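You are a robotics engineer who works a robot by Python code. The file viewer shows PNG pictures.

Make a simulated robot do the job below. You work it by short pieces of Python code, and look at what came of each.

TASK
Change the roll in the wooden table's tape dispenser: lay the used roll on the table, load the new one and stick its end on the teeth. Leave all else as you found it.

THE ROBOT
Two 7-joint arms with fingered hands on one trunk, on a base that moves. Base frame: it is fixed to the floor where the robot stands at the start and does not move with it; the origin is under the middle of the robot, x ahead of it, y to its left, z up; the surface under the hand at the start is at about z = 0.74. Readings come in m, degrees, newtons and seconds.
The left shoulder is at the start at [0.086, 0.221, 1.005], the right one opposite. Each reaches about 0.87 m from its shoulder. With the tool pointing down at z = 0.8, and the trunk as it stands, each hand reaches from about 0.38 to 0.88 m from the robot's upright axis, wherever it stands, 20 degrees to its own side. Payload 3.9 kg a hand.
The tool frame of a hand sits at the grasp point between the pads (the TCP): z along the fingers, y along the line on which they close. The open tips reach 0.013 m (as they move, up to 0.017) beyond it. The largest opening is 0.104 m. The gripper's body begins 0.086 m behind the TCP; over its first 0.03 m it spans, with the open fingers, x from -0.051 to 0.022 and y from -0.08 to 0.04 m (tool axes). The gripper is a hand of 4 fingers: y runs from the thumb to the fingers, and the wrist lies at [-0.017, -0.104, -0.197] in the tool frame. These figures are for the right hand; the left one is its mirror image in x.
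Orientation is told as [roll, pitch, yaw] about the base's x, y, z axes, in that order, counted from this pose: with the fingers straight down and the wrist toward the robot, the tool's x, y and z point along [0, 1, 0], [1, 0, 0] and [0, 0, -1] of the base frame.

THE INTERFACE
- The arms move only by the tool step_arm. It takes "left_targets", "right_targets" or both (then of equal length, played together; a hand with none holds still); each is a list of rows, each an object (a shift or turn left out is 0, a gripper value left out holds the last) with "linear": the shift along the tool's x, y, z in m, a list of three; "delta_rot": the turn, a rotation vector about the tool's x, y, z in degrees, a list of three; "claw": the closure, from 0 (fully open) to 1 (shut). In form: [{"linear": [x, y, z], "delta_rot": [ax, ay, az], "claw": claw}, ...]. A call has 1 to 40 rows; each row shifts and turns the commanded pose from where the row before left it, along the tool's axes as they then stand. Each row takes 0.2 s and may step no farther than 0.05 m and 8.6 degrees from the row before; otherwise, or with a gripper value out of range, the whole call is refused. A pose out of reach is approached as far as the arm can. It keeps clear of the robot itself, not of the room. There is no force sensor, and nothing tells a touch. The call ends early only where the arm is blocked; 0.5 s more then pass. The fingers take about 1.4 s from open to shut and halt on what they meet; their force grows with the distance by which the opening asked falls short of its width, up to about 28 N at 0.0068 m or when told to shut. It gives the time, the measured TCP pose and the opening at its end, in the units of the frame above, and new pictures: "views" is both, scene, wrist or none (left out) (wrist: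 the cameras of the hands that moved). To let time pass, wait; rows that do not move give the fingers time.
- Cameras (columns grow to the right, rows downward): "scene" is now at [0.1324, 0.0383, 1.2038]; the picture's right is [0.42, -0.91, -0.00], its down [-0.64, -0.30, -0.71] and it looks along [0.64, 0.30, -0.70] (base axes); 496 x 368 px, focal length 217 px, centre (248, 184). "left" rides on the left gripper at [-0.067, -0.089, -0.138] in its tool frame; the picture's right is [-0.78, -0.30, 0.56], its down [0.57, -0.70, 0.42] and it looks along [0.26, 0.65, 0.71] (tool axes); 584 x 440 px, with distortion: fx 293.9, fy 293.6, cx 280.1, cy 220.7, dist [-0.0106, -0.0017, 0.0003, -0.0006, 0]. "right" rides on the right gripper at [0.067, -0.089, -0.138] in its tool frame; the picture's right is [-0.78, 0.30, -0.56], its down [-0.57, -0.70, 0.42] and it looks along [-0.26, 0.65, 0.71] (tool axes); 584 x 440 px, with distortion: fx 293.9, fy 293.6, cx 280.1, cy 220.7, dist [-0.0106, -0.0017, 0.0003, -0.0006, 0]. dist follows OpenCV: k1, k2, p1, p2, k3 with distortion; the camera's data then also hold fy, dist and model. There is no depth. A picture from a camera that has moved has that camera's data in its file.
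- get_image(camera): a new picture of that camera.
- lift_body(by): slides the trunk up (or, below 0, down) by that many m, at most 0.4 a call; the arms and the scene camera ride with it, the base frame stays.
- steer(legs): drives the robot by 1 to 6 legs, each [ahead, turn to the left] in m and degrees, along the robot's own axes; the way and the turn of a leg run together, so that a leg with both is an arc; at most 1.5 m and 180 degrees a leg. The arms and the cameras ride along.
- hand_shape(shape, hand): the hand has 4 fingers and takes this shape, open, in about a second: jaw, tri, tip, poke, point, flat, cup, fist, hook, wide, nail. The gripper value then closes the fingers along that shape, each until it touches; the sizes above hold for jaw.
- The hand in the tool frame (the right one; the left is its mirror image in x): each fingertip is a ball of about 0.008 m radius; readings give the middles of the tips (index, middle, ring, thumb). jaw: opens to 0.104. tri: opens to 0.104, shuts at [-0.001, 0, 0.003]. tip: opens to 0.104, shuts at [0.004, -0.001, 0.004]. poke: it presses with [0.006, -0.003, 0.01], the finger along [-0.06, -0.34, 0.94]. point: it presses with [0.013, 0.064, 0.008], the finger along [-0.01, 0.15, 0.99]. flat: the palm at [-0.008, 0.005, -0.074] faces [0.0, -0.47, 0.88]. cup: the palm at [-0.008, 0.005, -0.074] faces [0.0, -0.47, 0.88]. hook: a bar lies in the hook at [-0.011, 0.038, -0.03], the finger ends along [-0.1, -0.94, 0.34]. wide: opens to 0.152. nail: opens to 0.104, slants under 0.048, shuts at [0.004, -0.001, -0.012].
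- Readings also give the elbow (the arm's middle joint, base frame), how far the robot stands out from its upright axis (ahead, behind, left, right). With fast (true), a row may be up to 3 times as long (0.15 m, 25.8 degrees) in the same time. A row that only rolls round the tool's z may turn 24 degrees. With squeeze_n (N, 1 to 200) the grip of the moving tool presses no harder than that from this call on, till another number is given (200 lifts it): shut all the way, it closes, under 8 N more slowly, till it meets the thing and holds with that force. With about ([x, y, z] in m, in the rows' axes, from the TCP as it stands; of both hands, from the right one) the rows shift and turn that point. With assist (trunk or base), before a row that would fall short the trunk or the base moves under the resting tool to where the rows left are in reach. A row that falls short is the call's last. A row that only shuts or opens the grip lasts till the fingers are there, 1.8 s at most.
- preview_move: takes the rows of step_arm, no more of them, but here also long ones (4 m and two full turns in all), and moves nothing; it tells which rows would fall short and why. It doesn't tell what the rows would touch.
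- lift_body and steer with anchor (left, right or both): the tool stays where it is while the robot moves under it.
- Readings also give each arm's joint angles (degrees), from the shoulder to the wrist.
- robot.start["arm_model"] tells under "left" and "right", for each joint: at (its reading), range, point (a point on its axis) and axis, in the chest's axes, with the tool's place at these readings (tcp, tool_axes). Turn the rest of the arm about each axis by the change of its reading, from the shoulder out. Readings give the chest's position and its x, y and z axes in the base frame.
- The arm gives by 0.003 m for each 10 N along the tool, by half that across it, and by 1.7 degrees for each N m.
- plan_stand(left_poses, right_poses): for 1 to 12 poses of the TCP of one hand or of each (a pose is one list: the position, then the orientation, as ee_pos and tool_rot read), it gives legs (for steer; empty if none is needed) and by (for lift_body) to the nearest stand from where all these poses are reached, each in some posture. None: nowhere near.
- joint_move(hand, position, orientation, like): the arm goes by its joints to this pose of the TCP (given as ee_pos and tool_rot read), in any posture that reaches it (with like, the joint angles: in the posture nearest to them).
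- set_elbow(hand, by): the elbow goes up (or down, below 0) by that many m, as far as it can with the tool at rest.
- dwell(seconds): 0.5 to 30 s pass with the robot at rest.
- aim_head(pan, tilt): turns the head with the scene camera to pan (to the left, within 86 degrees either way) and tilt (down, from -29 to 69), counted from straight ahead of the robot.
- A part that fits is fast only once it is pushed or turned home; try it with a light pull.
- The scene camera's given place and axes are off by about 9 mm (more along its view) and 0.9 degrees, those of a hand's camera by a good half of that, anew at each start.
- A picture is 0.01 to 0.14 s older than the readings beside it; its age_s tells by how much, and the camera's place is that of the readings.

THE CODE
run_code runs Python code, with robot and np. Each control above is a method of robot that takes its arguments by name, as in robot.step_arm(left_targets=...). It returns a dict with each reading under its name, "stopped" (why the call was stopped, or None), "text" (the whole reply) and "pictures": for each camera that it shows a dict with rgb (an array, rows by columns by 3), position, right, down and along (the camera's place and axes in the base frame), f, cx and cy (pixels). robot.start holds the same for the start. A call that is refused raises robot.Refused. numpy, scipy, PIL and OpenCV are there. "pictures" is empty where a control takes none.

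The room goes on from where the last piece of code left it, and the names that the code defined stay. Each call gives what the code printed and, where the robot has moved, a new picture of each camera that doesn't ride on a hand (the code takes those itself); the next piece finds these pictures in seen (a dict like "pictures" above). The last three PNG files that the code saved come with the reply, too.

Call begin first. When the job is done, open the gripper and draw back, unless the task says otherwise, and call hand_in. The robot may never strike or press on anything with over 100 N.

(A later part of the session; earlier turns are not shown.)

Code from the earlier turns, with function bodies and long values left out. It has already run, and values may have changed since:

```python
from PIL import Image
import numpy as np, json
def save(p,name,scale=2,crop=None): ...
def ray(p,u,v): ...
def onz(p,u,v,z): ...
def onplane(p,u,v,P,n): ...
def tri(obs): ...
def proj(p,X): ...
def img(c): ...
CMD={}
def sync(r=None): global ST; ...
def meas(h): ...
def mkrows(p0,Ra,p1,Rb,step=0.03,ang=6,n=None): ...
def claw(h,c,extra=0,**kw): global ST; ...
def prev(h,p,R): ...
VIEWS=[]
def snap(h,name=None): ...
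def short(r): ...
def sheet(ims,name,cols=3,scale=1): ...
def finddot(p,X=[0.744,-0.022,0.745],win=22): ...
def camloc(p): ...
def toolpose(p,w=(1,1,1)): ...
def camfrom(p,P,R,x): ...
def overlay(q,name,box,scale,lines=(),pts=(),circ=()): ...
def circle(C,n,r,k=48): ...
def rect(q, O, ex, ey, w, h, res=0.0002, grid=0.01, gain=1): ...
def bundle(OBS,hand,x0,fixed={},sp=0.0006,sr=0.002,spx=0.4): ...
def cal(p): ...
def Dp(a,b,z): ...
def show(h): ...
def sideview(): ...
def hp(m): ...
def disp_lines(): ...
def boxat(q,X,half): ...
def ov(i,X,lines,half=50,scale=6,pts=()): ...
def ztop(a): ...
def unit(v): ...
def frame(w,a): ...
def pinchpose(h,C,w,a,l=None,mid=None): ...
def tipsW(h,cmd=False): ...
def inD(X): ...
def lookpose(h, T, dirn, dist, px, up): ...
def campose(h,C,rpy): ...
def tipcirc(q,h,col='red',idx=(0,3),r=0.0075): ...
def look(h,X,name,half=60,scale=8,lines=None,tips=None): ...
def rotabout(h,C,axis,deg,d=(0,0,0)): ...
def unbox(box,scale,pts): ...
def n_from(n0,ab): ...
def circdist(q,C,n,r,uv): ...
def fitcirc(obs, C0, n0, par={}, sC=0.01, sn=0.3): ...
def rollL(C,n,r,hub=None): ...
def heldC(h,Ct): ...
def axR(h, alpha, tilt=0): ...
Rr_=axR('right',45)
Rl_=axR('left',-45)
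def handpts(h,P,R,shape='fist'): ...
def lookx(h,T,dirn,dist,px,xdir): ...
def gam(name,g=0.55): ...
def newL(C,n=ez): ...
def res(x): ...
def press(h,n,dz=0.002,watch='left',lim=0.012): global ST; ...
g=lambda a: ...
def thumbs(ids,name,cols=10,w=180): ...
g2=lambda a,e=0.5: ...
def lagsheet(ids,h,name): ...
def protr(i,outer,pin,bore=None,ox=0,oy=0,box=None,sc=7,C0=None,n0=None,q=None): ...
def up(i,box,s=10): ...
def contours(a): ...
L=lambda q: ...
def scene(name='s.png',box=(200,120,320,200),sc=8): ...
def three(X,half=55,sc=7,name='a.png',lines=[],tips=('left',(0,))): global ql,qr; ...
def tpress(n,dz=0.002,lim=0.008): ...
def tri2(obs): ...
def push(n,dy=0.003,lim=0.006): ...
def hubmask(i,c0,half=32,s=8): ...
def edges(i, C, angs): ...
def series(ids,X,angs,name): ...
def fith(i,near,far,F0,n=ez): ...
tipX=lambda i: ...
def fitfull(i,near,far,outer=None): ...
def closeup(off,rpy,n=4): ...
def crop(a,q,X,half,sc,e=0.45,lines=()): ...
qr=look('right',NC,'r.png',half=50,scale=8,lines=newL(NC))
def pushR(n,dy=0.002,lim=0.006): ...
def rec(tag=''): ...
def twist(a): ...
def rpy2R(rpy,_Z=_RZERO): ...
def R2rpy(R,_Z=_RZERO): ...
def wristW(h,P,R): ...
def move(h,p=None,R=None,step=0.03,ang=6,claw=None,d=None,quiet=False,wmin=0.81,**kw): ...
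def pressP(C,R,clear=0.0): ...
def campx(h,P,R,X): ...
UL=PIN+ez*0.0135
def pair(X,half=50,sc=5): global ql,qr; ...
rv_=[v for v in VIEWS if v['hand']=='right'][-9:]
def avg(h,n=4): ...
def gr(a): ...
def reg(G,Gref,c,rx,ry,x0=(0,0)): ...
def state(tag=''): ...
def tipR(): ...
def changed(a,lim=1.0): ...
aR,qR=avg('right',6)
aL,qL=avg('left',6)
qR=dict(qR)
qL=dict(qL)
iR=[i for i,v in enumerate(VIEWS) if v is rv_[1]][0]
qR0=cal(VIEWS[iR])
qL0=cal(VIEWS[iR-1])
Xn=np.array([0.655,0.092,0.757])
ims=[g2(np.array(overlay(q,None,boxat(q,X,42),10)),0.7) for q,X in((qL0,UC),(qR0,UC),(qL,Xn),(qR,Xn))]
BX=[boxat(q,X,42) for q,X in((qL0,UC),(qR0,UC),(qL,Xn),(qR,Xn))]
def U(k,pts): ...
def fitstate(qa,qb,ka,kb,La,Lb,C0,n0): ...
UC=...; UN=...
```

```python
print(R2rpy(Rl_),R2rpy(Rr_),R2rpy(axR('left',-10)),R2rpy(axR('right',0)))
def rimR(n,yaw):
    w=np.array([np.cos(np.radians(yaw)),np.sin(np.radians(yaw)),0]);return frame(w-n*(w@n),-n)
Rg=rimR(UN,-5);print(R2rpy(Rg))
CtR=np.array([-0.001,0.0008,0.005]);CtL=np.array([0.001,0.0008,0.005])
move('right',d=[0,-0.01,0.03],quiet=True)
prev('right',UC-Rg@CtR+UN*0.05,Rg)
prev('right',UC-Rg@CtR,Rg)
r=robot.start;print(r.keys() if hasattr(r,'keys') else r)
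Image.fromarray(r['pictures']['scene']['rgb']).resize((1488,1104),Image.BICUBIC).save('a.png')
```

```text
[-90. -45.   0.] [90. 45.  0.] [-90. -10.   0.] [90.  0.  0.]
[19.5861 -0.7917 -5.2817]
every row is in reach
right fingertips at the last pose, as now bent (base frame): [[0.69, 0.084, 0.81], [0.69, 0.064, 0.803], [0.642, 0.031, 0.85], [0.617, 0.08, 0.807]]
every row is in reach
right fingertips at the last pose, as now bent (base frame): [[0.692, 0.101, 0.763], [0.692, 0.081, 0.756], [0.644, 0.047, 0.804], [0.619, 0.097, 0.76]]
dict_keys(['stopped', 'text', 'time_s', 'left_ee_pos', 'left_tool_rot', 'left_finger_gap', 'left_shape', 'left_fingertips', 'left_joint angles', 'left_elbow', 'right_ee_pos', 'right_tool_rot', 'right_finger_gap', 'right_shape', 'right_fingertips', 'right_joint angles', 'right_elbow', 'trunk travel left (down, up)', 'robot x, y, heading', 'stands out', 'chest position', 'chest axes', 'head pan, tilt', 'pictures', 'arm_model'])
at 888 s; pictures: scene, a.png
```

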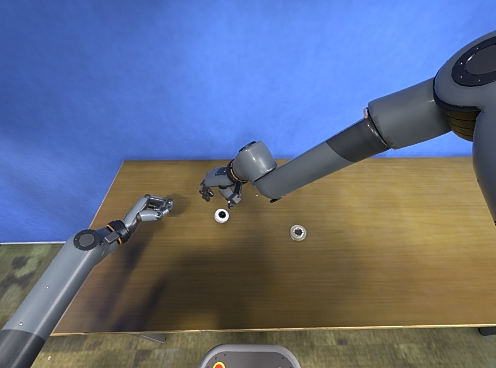

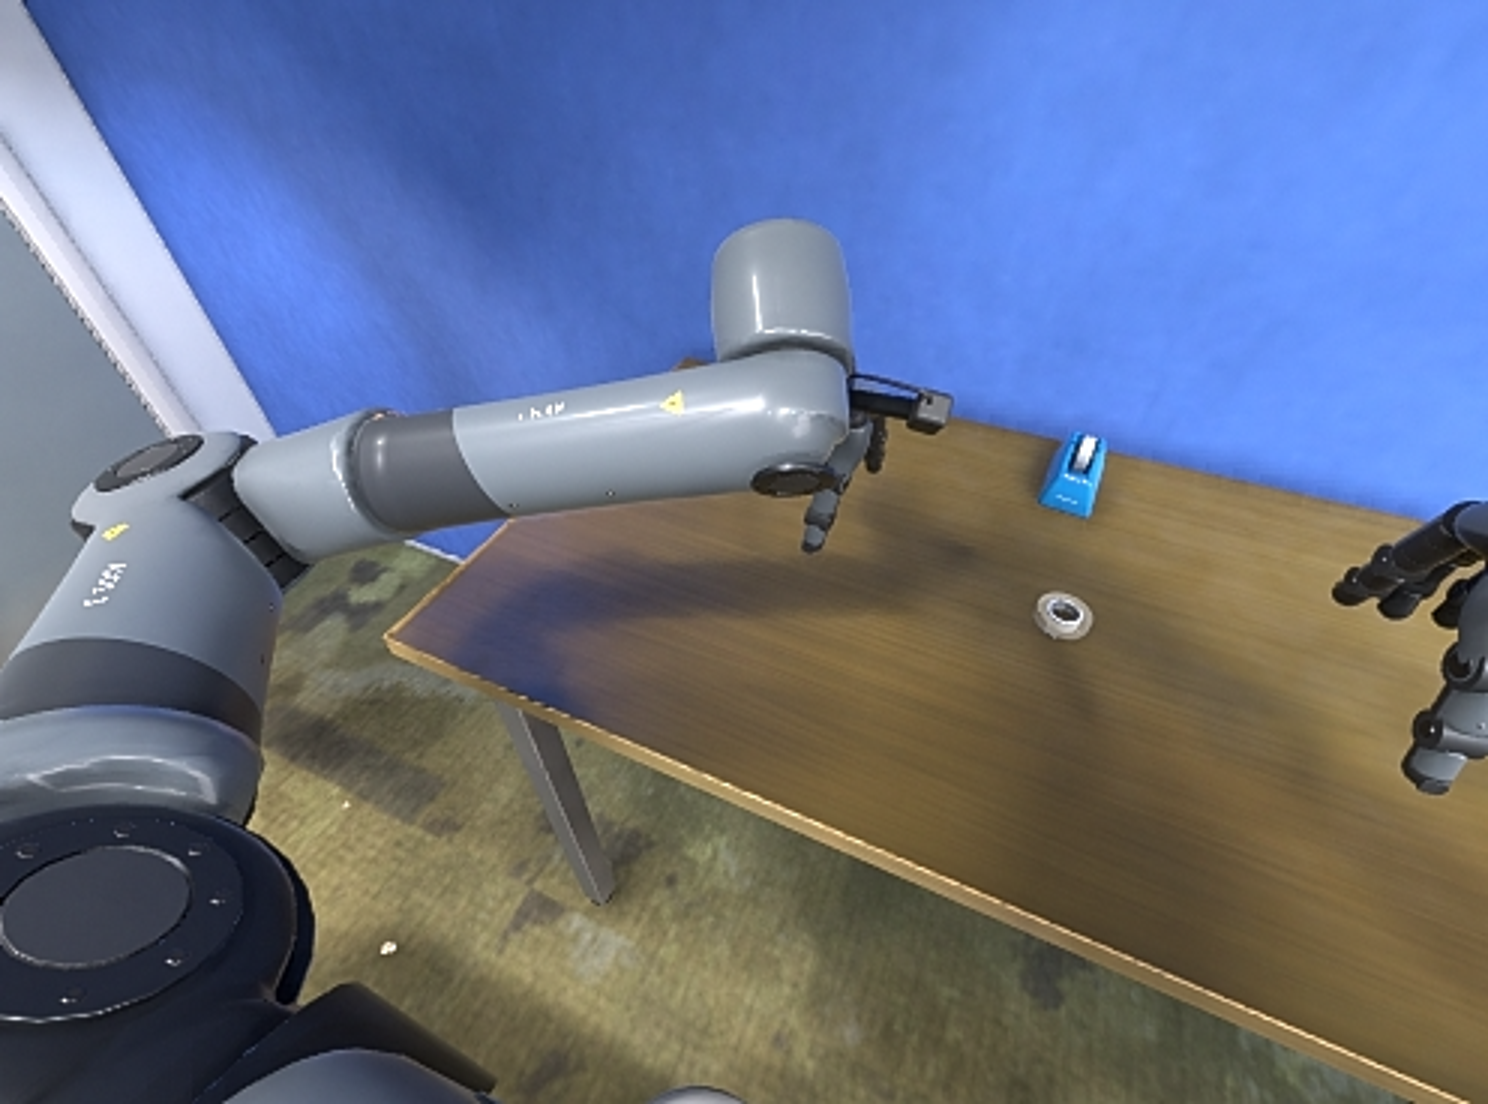

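```python
claw('right',0.42)
move('right',UC-Rg@CtR+UN*0.06,Rg)
move('right',UC-Rg@CtR+UN*0.018-np.array([0.001,0,0.0015]),Rg,step=0.012)
three(UC,60,7,'a.png',lines=rollL(UC,UN,0.0225,[0.0113]),tips=('right',(0,1,3)))
print(qr['R'].T@(UC-qr['P']))
```

```text
right gap 0.0607 tips [[0.0102, 0.0377, 0.0045], [-0.011, 0.0369, 0.0031], [-0.0304, -0.0071, -0.0546], [-0.0001, -0.0384, 0.0029]] None
right pos [0.6522 0.0716 0.8188] rpy [20. -1. -5.] gap 0.0609 err mm [-0.4 -1.6  1.7] deg 0.55 q [73.7, 40.2, -99.7, 112.5, 21.1, -60.3, 127.5] elbow [0.4827, -0.3257, 1.1154] chest z 1.1533 
right pos [0.6535 0.0884 0.7775] rpy [20.  -0.9 -4.8] gap 0.0609 err mm [0.1 1.2 1.5] deg 0.65 q [71.0, 34.6, -101.7, 105.6, 17.8, -58.6, 129.5] elbow [0.4844, -0.3077, 1.0874] chest z 1.1511 
[-0.0019  0.0017  0.0226]
at 892 s; pictures: scene, a.png
```

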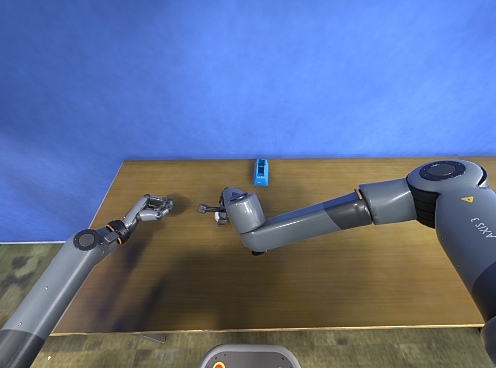

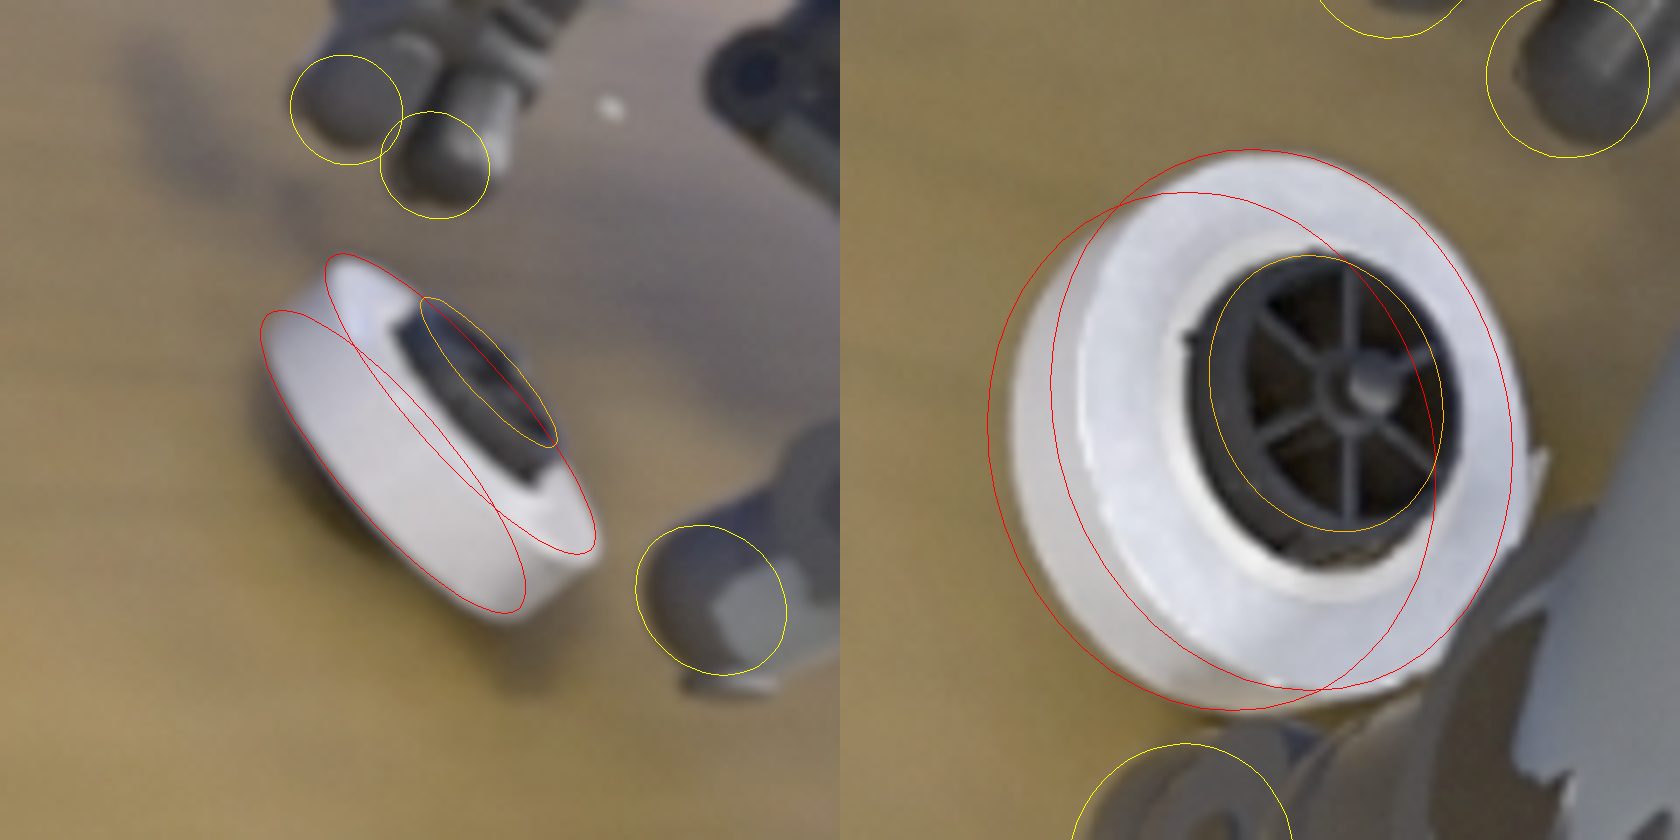

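```python
a,q=avg('right',10);q=dict(q);q['rgb']=a.clip(0,255).astype(np.uint8)
X=UC+UN*0.008
im=Image.fromarray(q['rgb']).crop(boxat(q,X,32)).resize((1280,1280),Image.LANCZOS)
Image.fromarray(g2(np.array(im),0.6)).save('a.png')
```

```text
at 892 s; pictures: a.png
```

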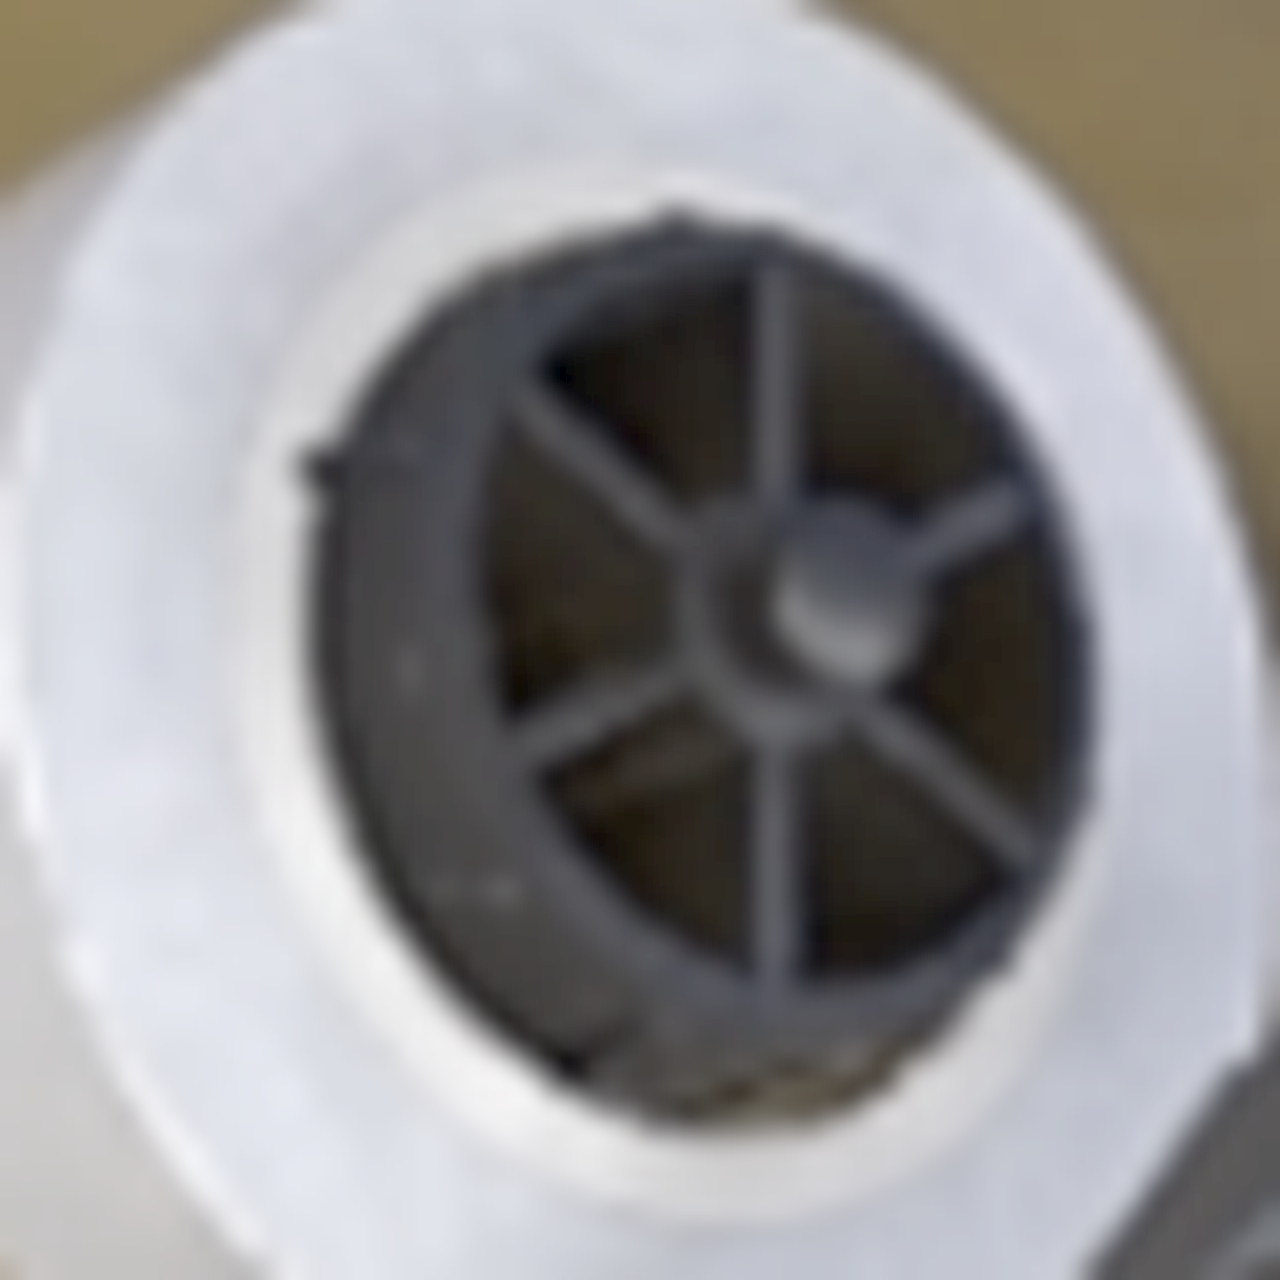

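```python
idx=[]
for i,v in enumerate(VIEWS):
    if v['hand']=='right':
        w=(v['rgb'].min(2)>185).mean()
        if w>0.05: idx.append((i,round(w,3)))
print(idx)
sel=[];last=None
for i,w in idx:
    p=VIEWS[i]['cmd'][0]
    if last is None or np.linalg.norm(p-last)>0.002: sel.append(i)
    last=p
print(sel)
sheet([g2(VIEWS[i]['rgb'],0.6) for i in sel[:12]],'a.png',3)
```

```text
[]
[]
Traceback (most recent call last):
  File "code201", line 13, in <module>
    sheet([g2(VIEWS[i]['rgb'],0.6) for i in sel[:12]],'a.png',3)
    ~~~~~^^^^^^^^^^^^^^^^^^^^^^^^^^^^^^^^^^^^^^^^^^^^^^^^^^^^^^^
  File "code9", line 9, in sheet
    h,w=ims[0].shape[:2];rows=(len(ims)+cols-1)//cols
        ~~~^^^
IndexError: list index out of range
at 892 s; pictures: none, as the robot has not moved
```

```python
sel=[];i=0
while i<370:
    j=i
    while j+1<len(VIEWS) and VIEWS[j+1]['hand']==VIEWS[i]['hand'] and np.allclose(VIEWS[j+1]['meas'][0],VIEWS[i]['meas'][0]): j+=1
    if j-i>=2: sel.append((i,j))
    i=j+1
print([(i,j,VIEWS[i]['hand']) for i,j in sel])
sheet([g2(np.mean([VIEWS[k]['rgb'] for k in range(i,j+1)],0),0.6) for i,j in sel[:12]],'a.png',3)
```

```text
[(26, 38, 'right'), (298, 301, 'right'), (340, 343, 'right'), (344, 347, 'right')]
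at 892 s; pictures: a.png
```

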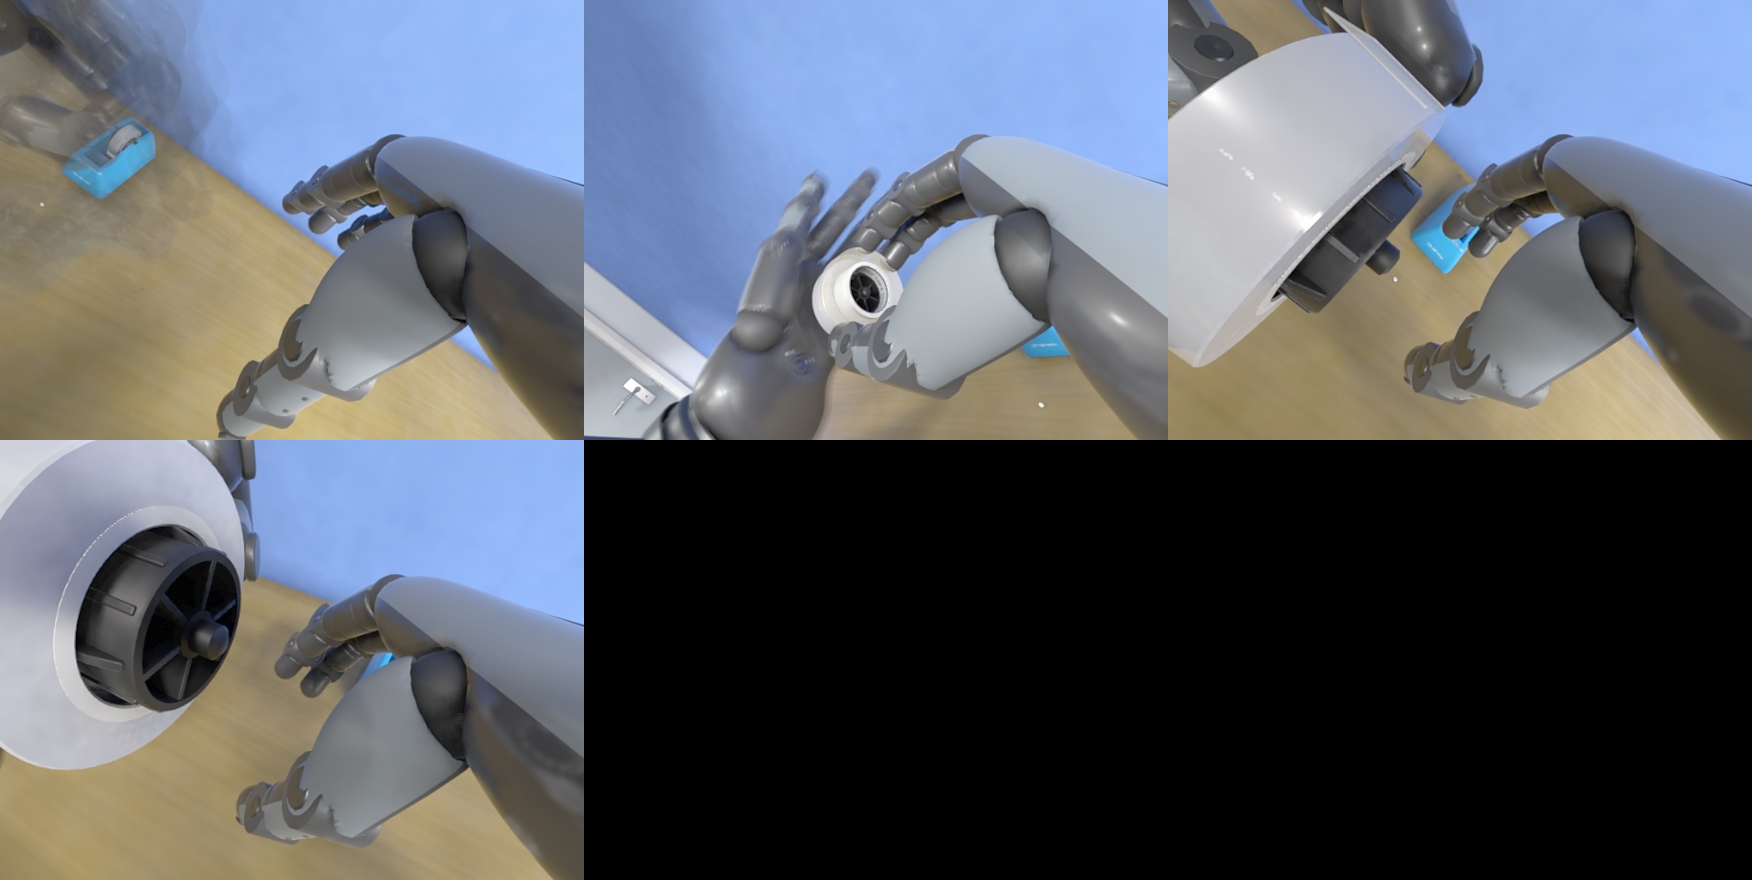

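```python
c1=np.mean([VIEWS[k]['rgb'] for k in range(340,344)],0);c2=np.mean([VIEWS[k]['rgb'] for k in range(344,348)],0)
f=lambda a,b:g2(np.array(Image.fromarray(a.astype(np.uint8)).crop(b).resize((880,880),Image.LANCZOS)),0.5)
sheet([f(c1,(70,120,290,340)),f(c2,(45,65,265,285))],'a.png',2)
```

```text
at 892 s; pictures: a.png
```

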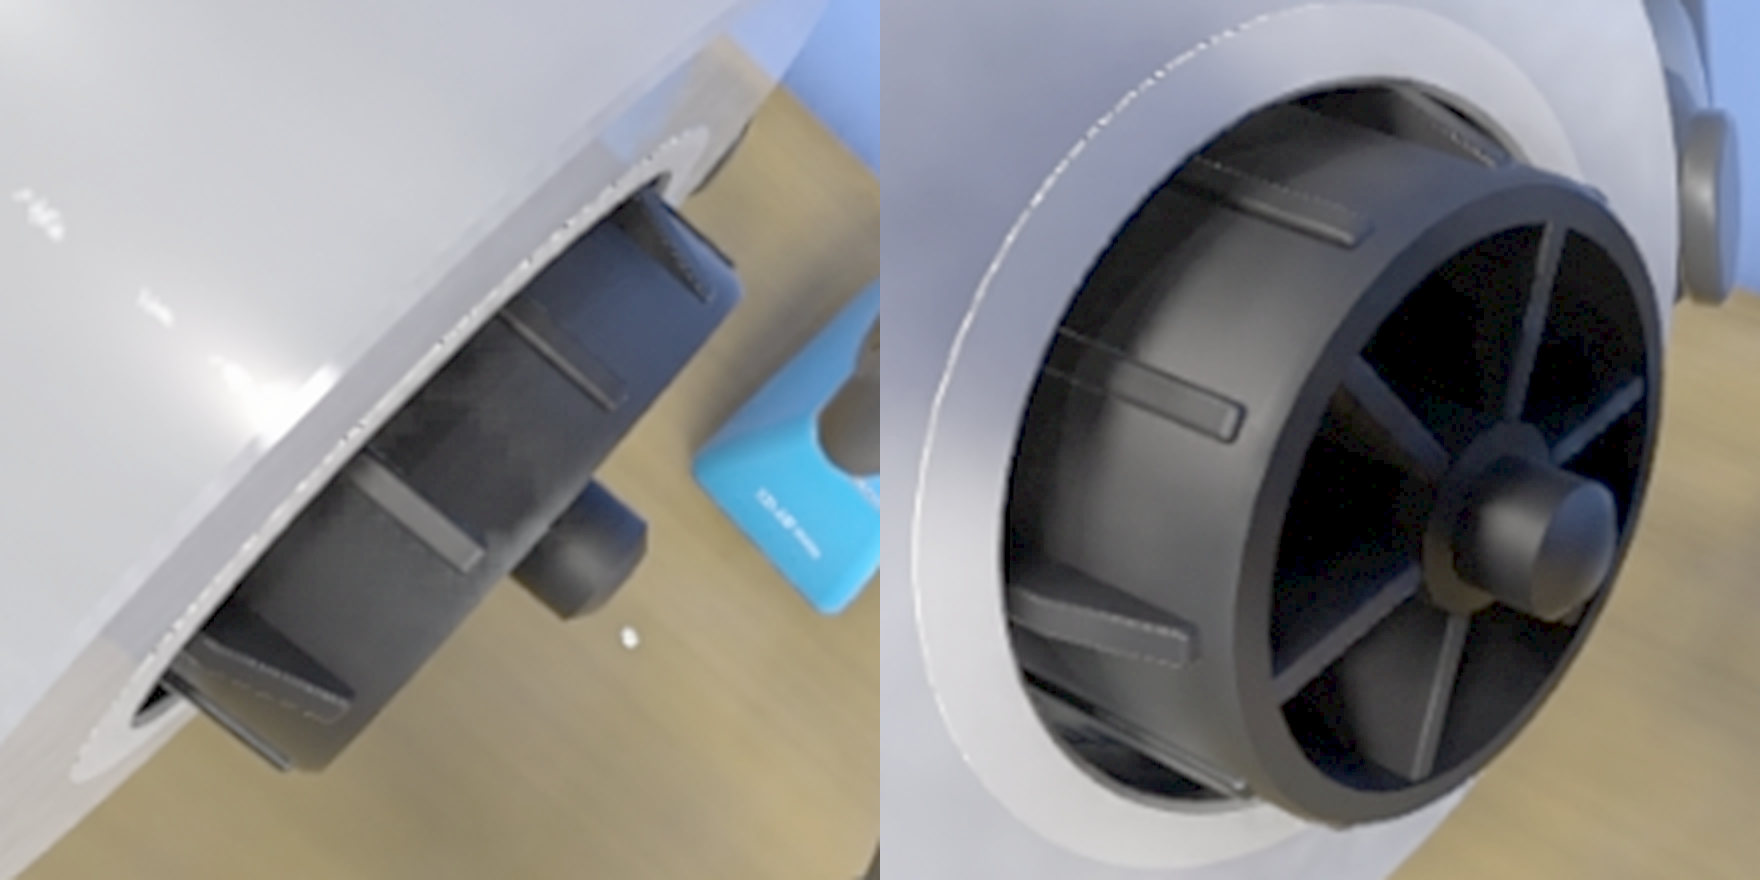

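```python
br=boxat(qr,UC,60)
pr=unbox(br,7,np.array([(1275,152),(1400,195),(1490,300),(1528,430),(1081,380),(1110,250),(1180,178),(1105,520),(1190,635),(1300,690),(1400,685)])-[840,0])
pr2=unbox(br,7,np.array([(1010,420),(1035,280),(1040,560),(1130,675),(1240,714)])-[840,0])
C_,n_,_=fitcirc([(qr,pr,0.006,0.0225),(qr,pr2,-0.006,0.0225)],UC,UN,sC=0.004,sn=0.05)
ct=qr['R'].T@(C_-qr['P']);print(ct,qr['R'].T@n_)
```

```text
C [0.656  0.0922 0.7566] n [-0.0323 -0.3638  0.9309] {} rms px 0.41 sd mm [0.3 0.1 0.7] deg [0.6 0.9]
[-0.0031  0.0017  0.021 ] [-0.0272  0.013  -0.9995]
at 892 s; pictures: none, as the robot has not moved
```

```python
dt=ct-CtR
move('right',d=Rg@np.array([dt[0],dt[1],0.004]),step=0.005,quiet=True)
move('right',d=Rg@np.array([0,0,dt[2]-0.004]),step=0.004)
claw('right',0.53,extra=1,squeeze_n=8)
ims=pair(UC,60,5)
claw('right',1.0,extra=3)
ims+=pair(UC,60,5)
sheet(ims,'a.png',2)
```

```text
right pos [0.6542 0.0906 0.7632] rpy [20.  -0.9 -4.9] gap 0.0609 err mm [-0.6  0.1  3. ] deg 0.58 q [69.4, 33.0, -102.1, 103.0, 16.2, -57.8, 129.8] elbow [0.4836, -0.3017, 1.0762] chest z 1.1511 
right gap 0.0493 tips [[0.0106, 0.0321, 0.0039], [-0.0111, 0.0318, 0.0048], [-0.0304, -0.0071, -0.0546], [0.0001, -0.033, 0.0034]] None
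right gap 0.0378 tips [[0.0092, 0.0272, 0.0034], [-0.011, 0.0249, 0.0026], [-0.0304, -0.0069, -0.0609], [-0.001, -0.0279, 0.0036]] None
at 897 s; pictures: scene, a.png
```

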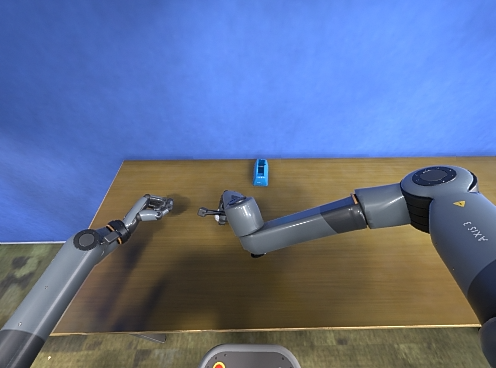

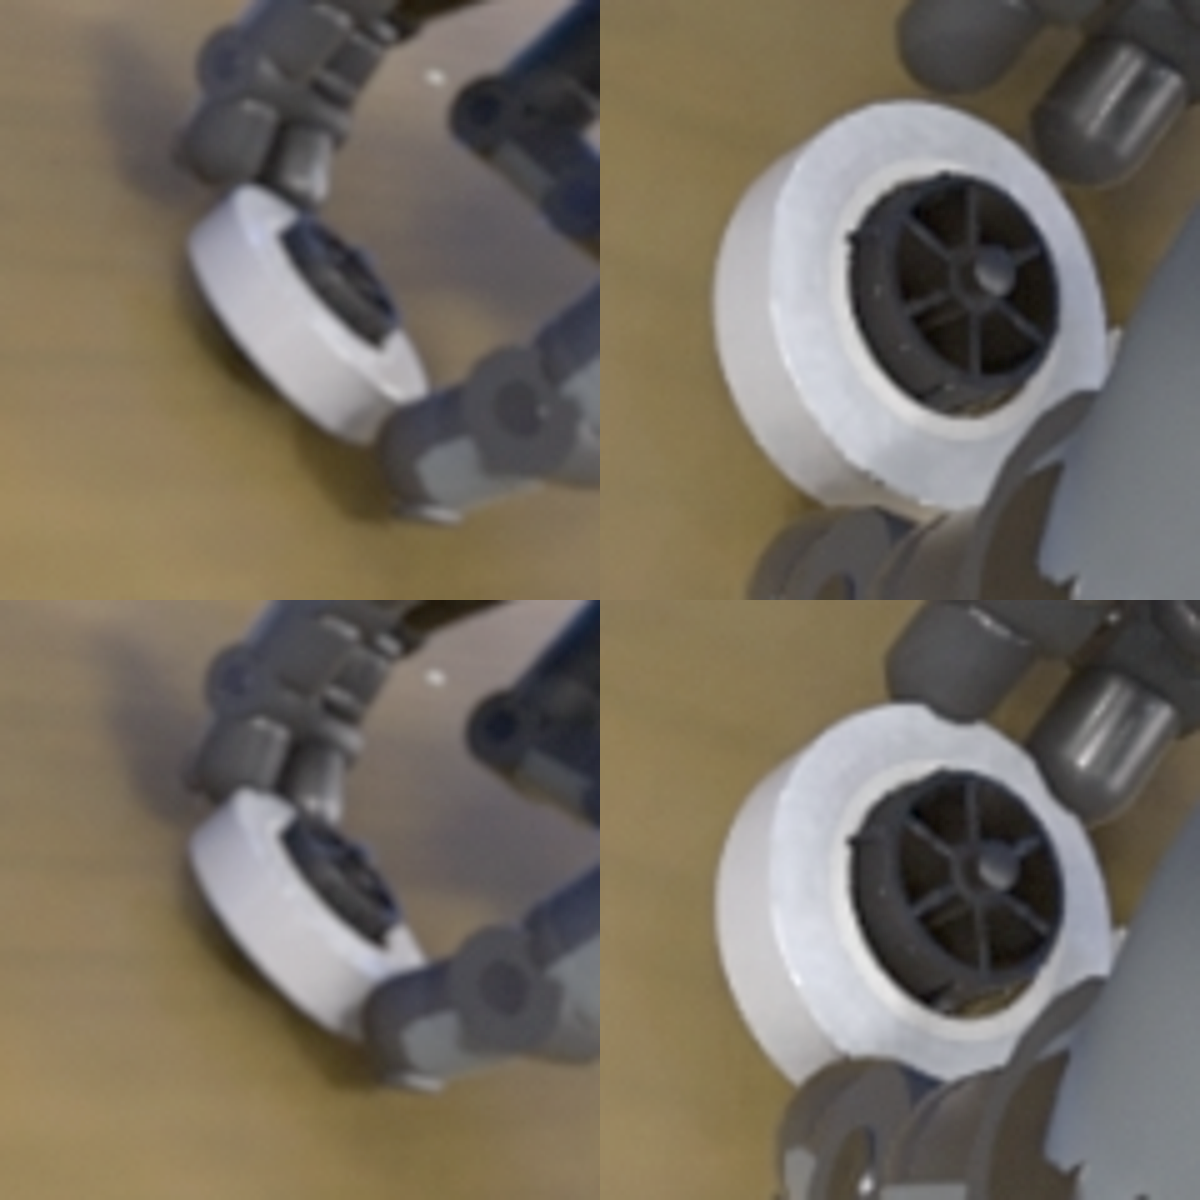

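```python
def big(h,X,half=32,n=8,size=880,e=0.6):
    a,q=avg(h,n);im=Image.fromarray(a.clip(0,255).astype(np.uint8)).crop(boxat(q,X,half)).resize((size,size),Image.LANCZOS)
    return g2(np.array(im),e)
P_,R_=meas('right');Xh=P_+R_@np.array([-0.001,0.001,0.0])
prevv=[v for v in VIEWS if v['hand']=='right'][-2];qq=cal(prevv)
b0=g2(np.array(Image.fromarray(prevv['rgb']).crop(boxat(qq,Xh,40)).resize((880,880),Image.LANCZOS)),0.6)
sheet([b0,big('right',Xh,40)],'a.png',2)
print(tipR())
three(Xh,45,9,'b.png',tips=('right',(0,1,3)))
```

```text
(array([2.1, 0. ]), np.float64(28.1))
at 897 s; pictures: a.png, b.png
```

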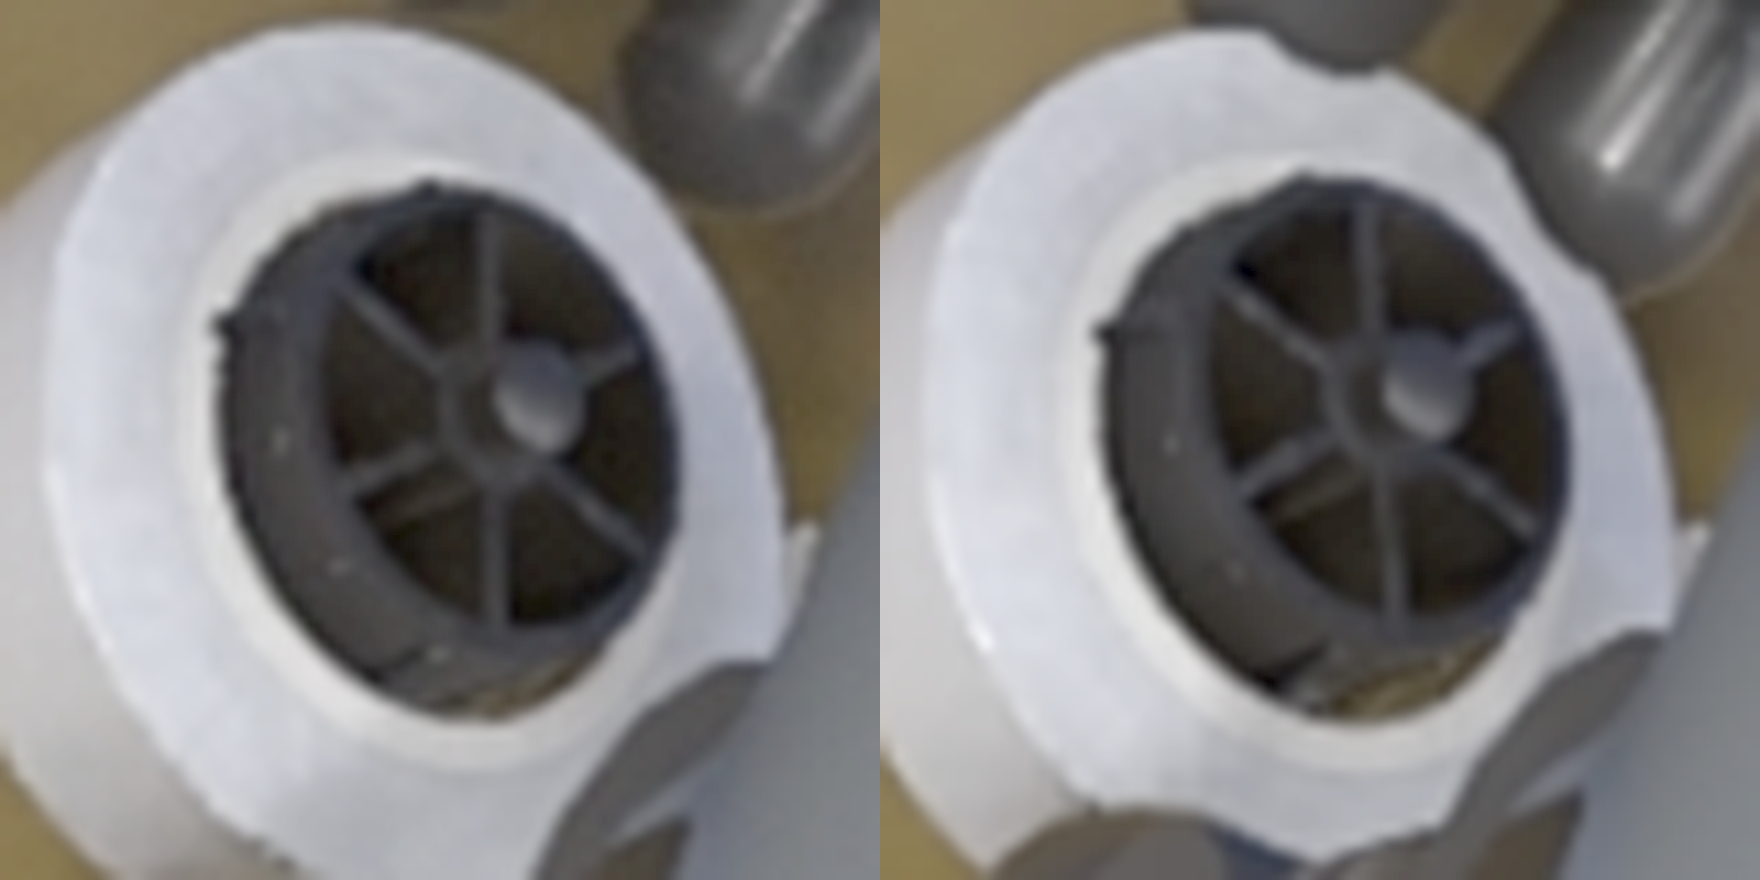

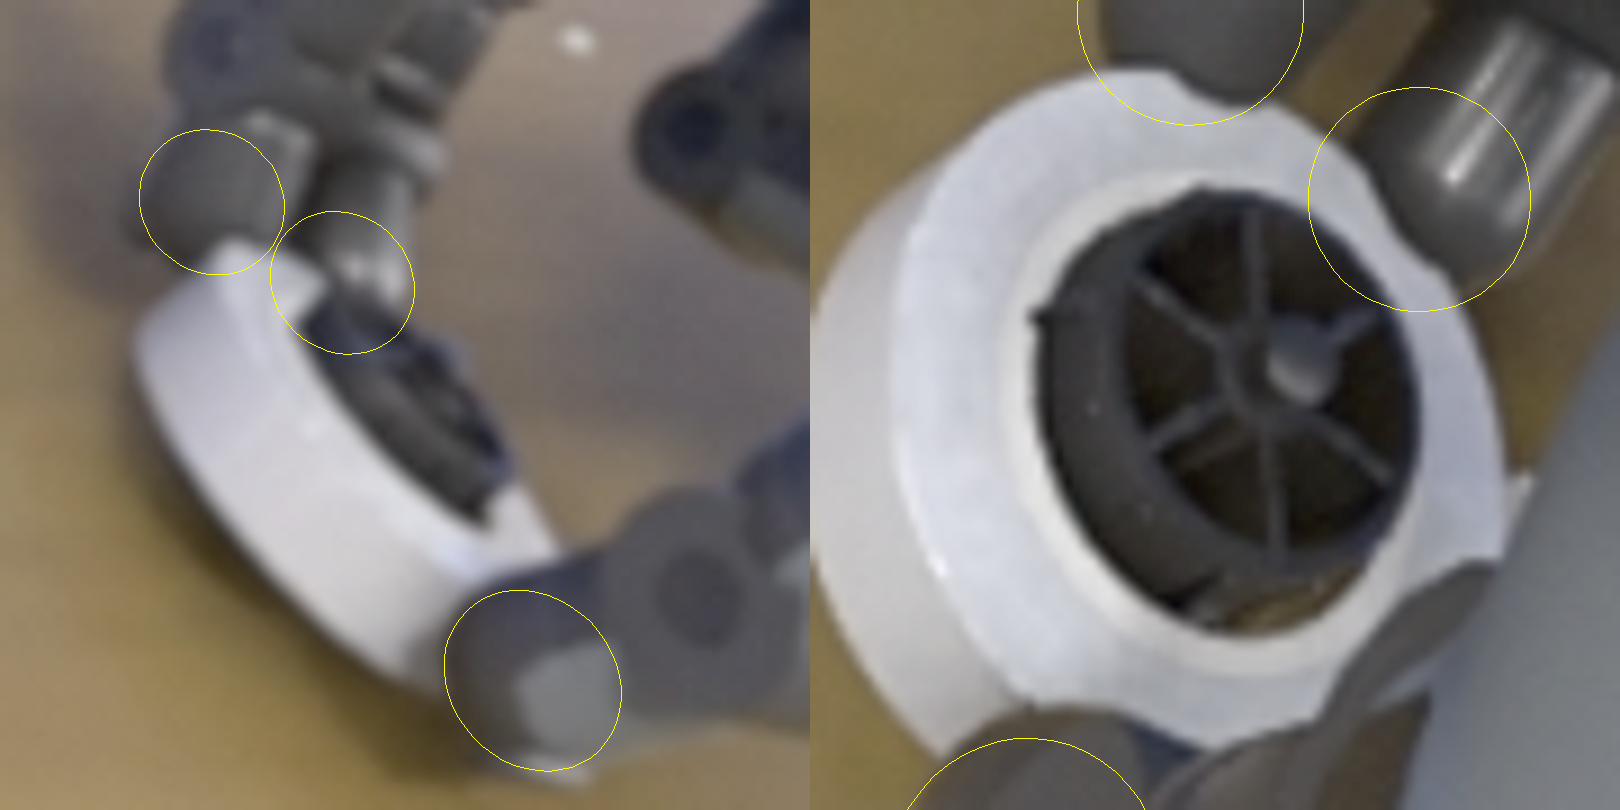

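```python
ims=[]
for k in range(3):
    move('right',d=UN*0.003,step=0.0015,quiet=(k<2))
    ims.append(pair(Xh+UN*0.003*(k+1)-UN*0.006,50,5))
sheet([i[0] for i in ims]+[i[1] for i in ims],'a.png',3)
```

```text
right pos [0.6556 0.087  0.7702] rpy [20.  -1.  -4.9] gap 0.0379 err mm [ 1.2 -0.5  1.5] deg 0.6 q [69.9, 34.2, -101.5, 104.4, 16.9, -58.2, 129.2] elbow [0.4854, -0.3043, 1.0812] chest z 1.1511
at 899 s; pictures: scene, a.png
```

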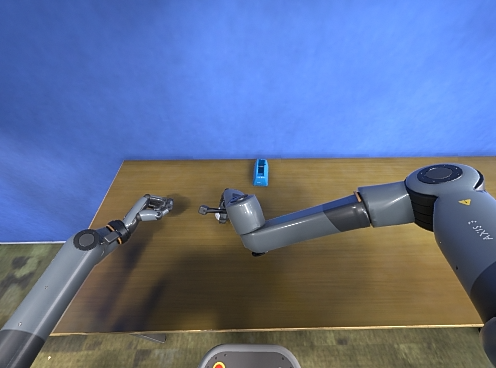

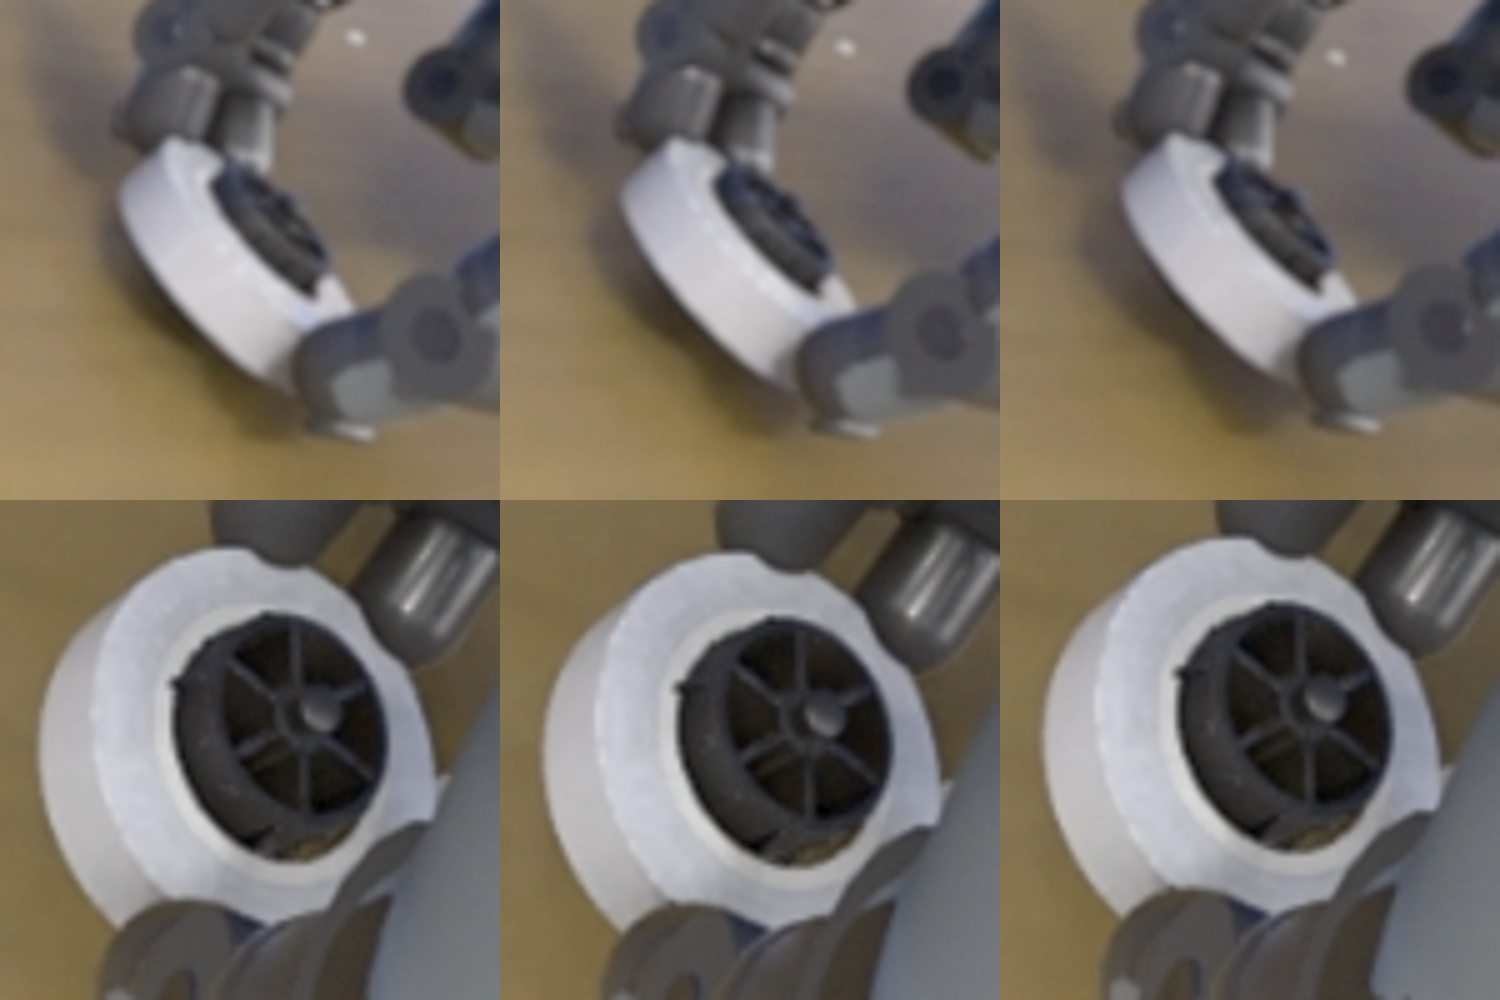

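```python
move('right',d=[0,0,0.006],step=0.003,quiet=True)
Rq=rpy2R([0,0,10])
move('right',[0.657,0.100,0.776],Rq,step=0.005,ang=3)
move('right',[0.657,0.100,0.766],Rq,step=0.003)
A0,q0=avg('right');G0=gr(A0)
Xh=q0['P']+q0['R']@np.array([-0.001,0.001,0.0])
three(Xh+[0,0,-0.006],45,9,'a.png',tips=None)
bx0=boxat(qr,Xh+[0,0,-0.006],45);print(bx0)
```

```text
right pos [0.6566 0.1002 0.7788] rpy [ 0.3  0.  10.5] gap 0.036 err mm [-0.4  0.2  2.8] deg 0.58 q [81.7, 25.6, -106.0, 99.4, 34.3, -60.6, 106.9] elbow [0.503, -0.248, 1.1266] chest z 1.155 
right pos [0.6553 0.1    0.7686] rpy [ 0.3  0.  10.4] gap 0.0363 err mm [-1.7  0.   2.6] deg 0.5 q [80.6, 25.1, -106.5, 98.3, 33.2, -60.2, 107.2] elbow [0.5065, -0.2456, 1.1214] chest z 1.155 
(231, 246, 321, 336)
at 903 s; pictures: scene, a.png
```

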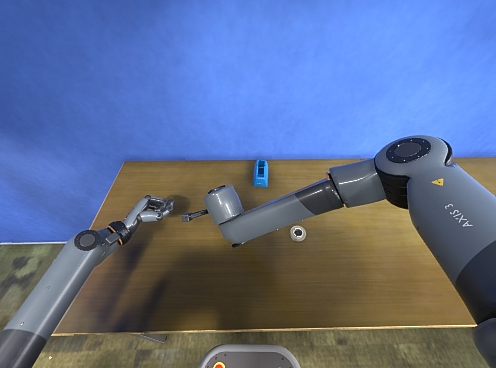

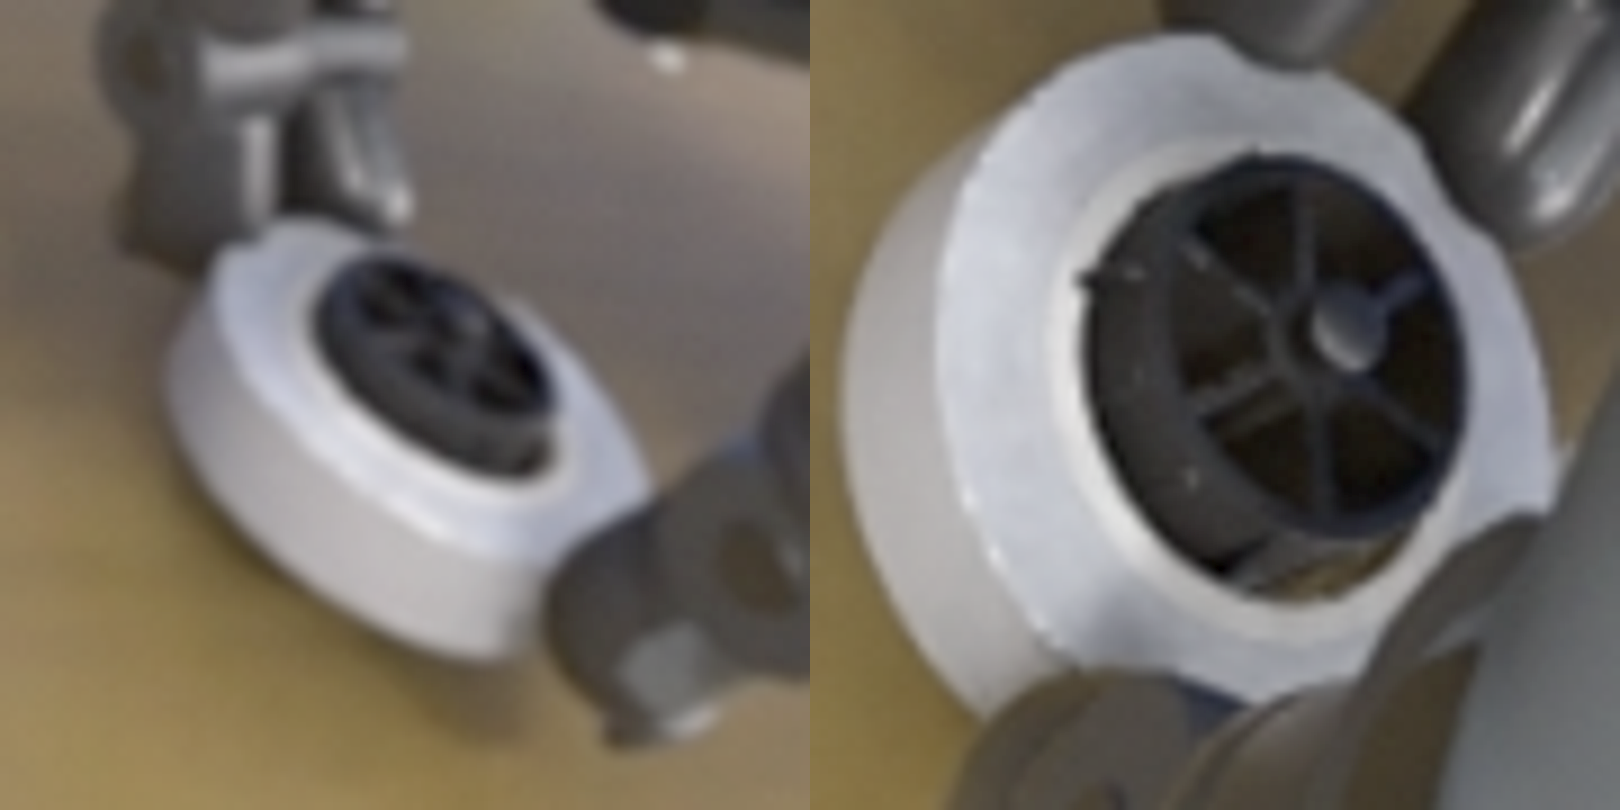

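```python
pinpx=unbox(bx0,9,[(1348-810,327)])[0];corepx=unbox(bx0,9,[(1086-810,350)])[0];ZP0=CMD['right'][0][2]
ims=[]
for k in range(6):
    move('right',d=[0,0,-0.002],quiet=True);a,q=state('load')
    if k%2==1: ims.append(pair(Xh+[0,0,-0.009],50,5))
sheet([i[0] for i in ims]+[i[1] for i in ims],'a.png',3)
```

```text
load cmd dz -2.0 err 1.9 2.4 F 1 core [-0.01 -0.01] hub-core px [-0.    0.01] gap 0.0363 [0.3, 0.0, 10.4]
load cmd dz -4.0 err 1.3 1.9 F -1 core [-0.01 -0.02] hub-core px [-0.01  0.02] gap 0.0363 [0.3, 0.0, 10.4]
load cmd dz -6.0 err 1.9 3.5 F 1 core [-0.01 -0.01] hub-core px [-0.01  0.01] gap 0.0363 [0.3, 0.0, 10.4]
load cmd dz -8.0 err 4.3 4.5 F 9 core [ 0.45 -0.46] hub-core px [ 0.   -0.12] gap 0.0371 [0.4, 0.0, 10.3]
load cmd dz -10.0 err 6.5 6.0 F 16 core [ 0.8  -0.54] hub-core px [ 0.12 -0.12] gap 0.0372 [0.5, 0.0, 10.3]
load cmd dz -12.0 err 7.8 7.8 F 20 core [ 1.14 -0.67] hub-core px [0.16 0.03] gap 0.0372 [0.5, -0.1, 10.4]
at 906 s; pictures: scene, a.png
```

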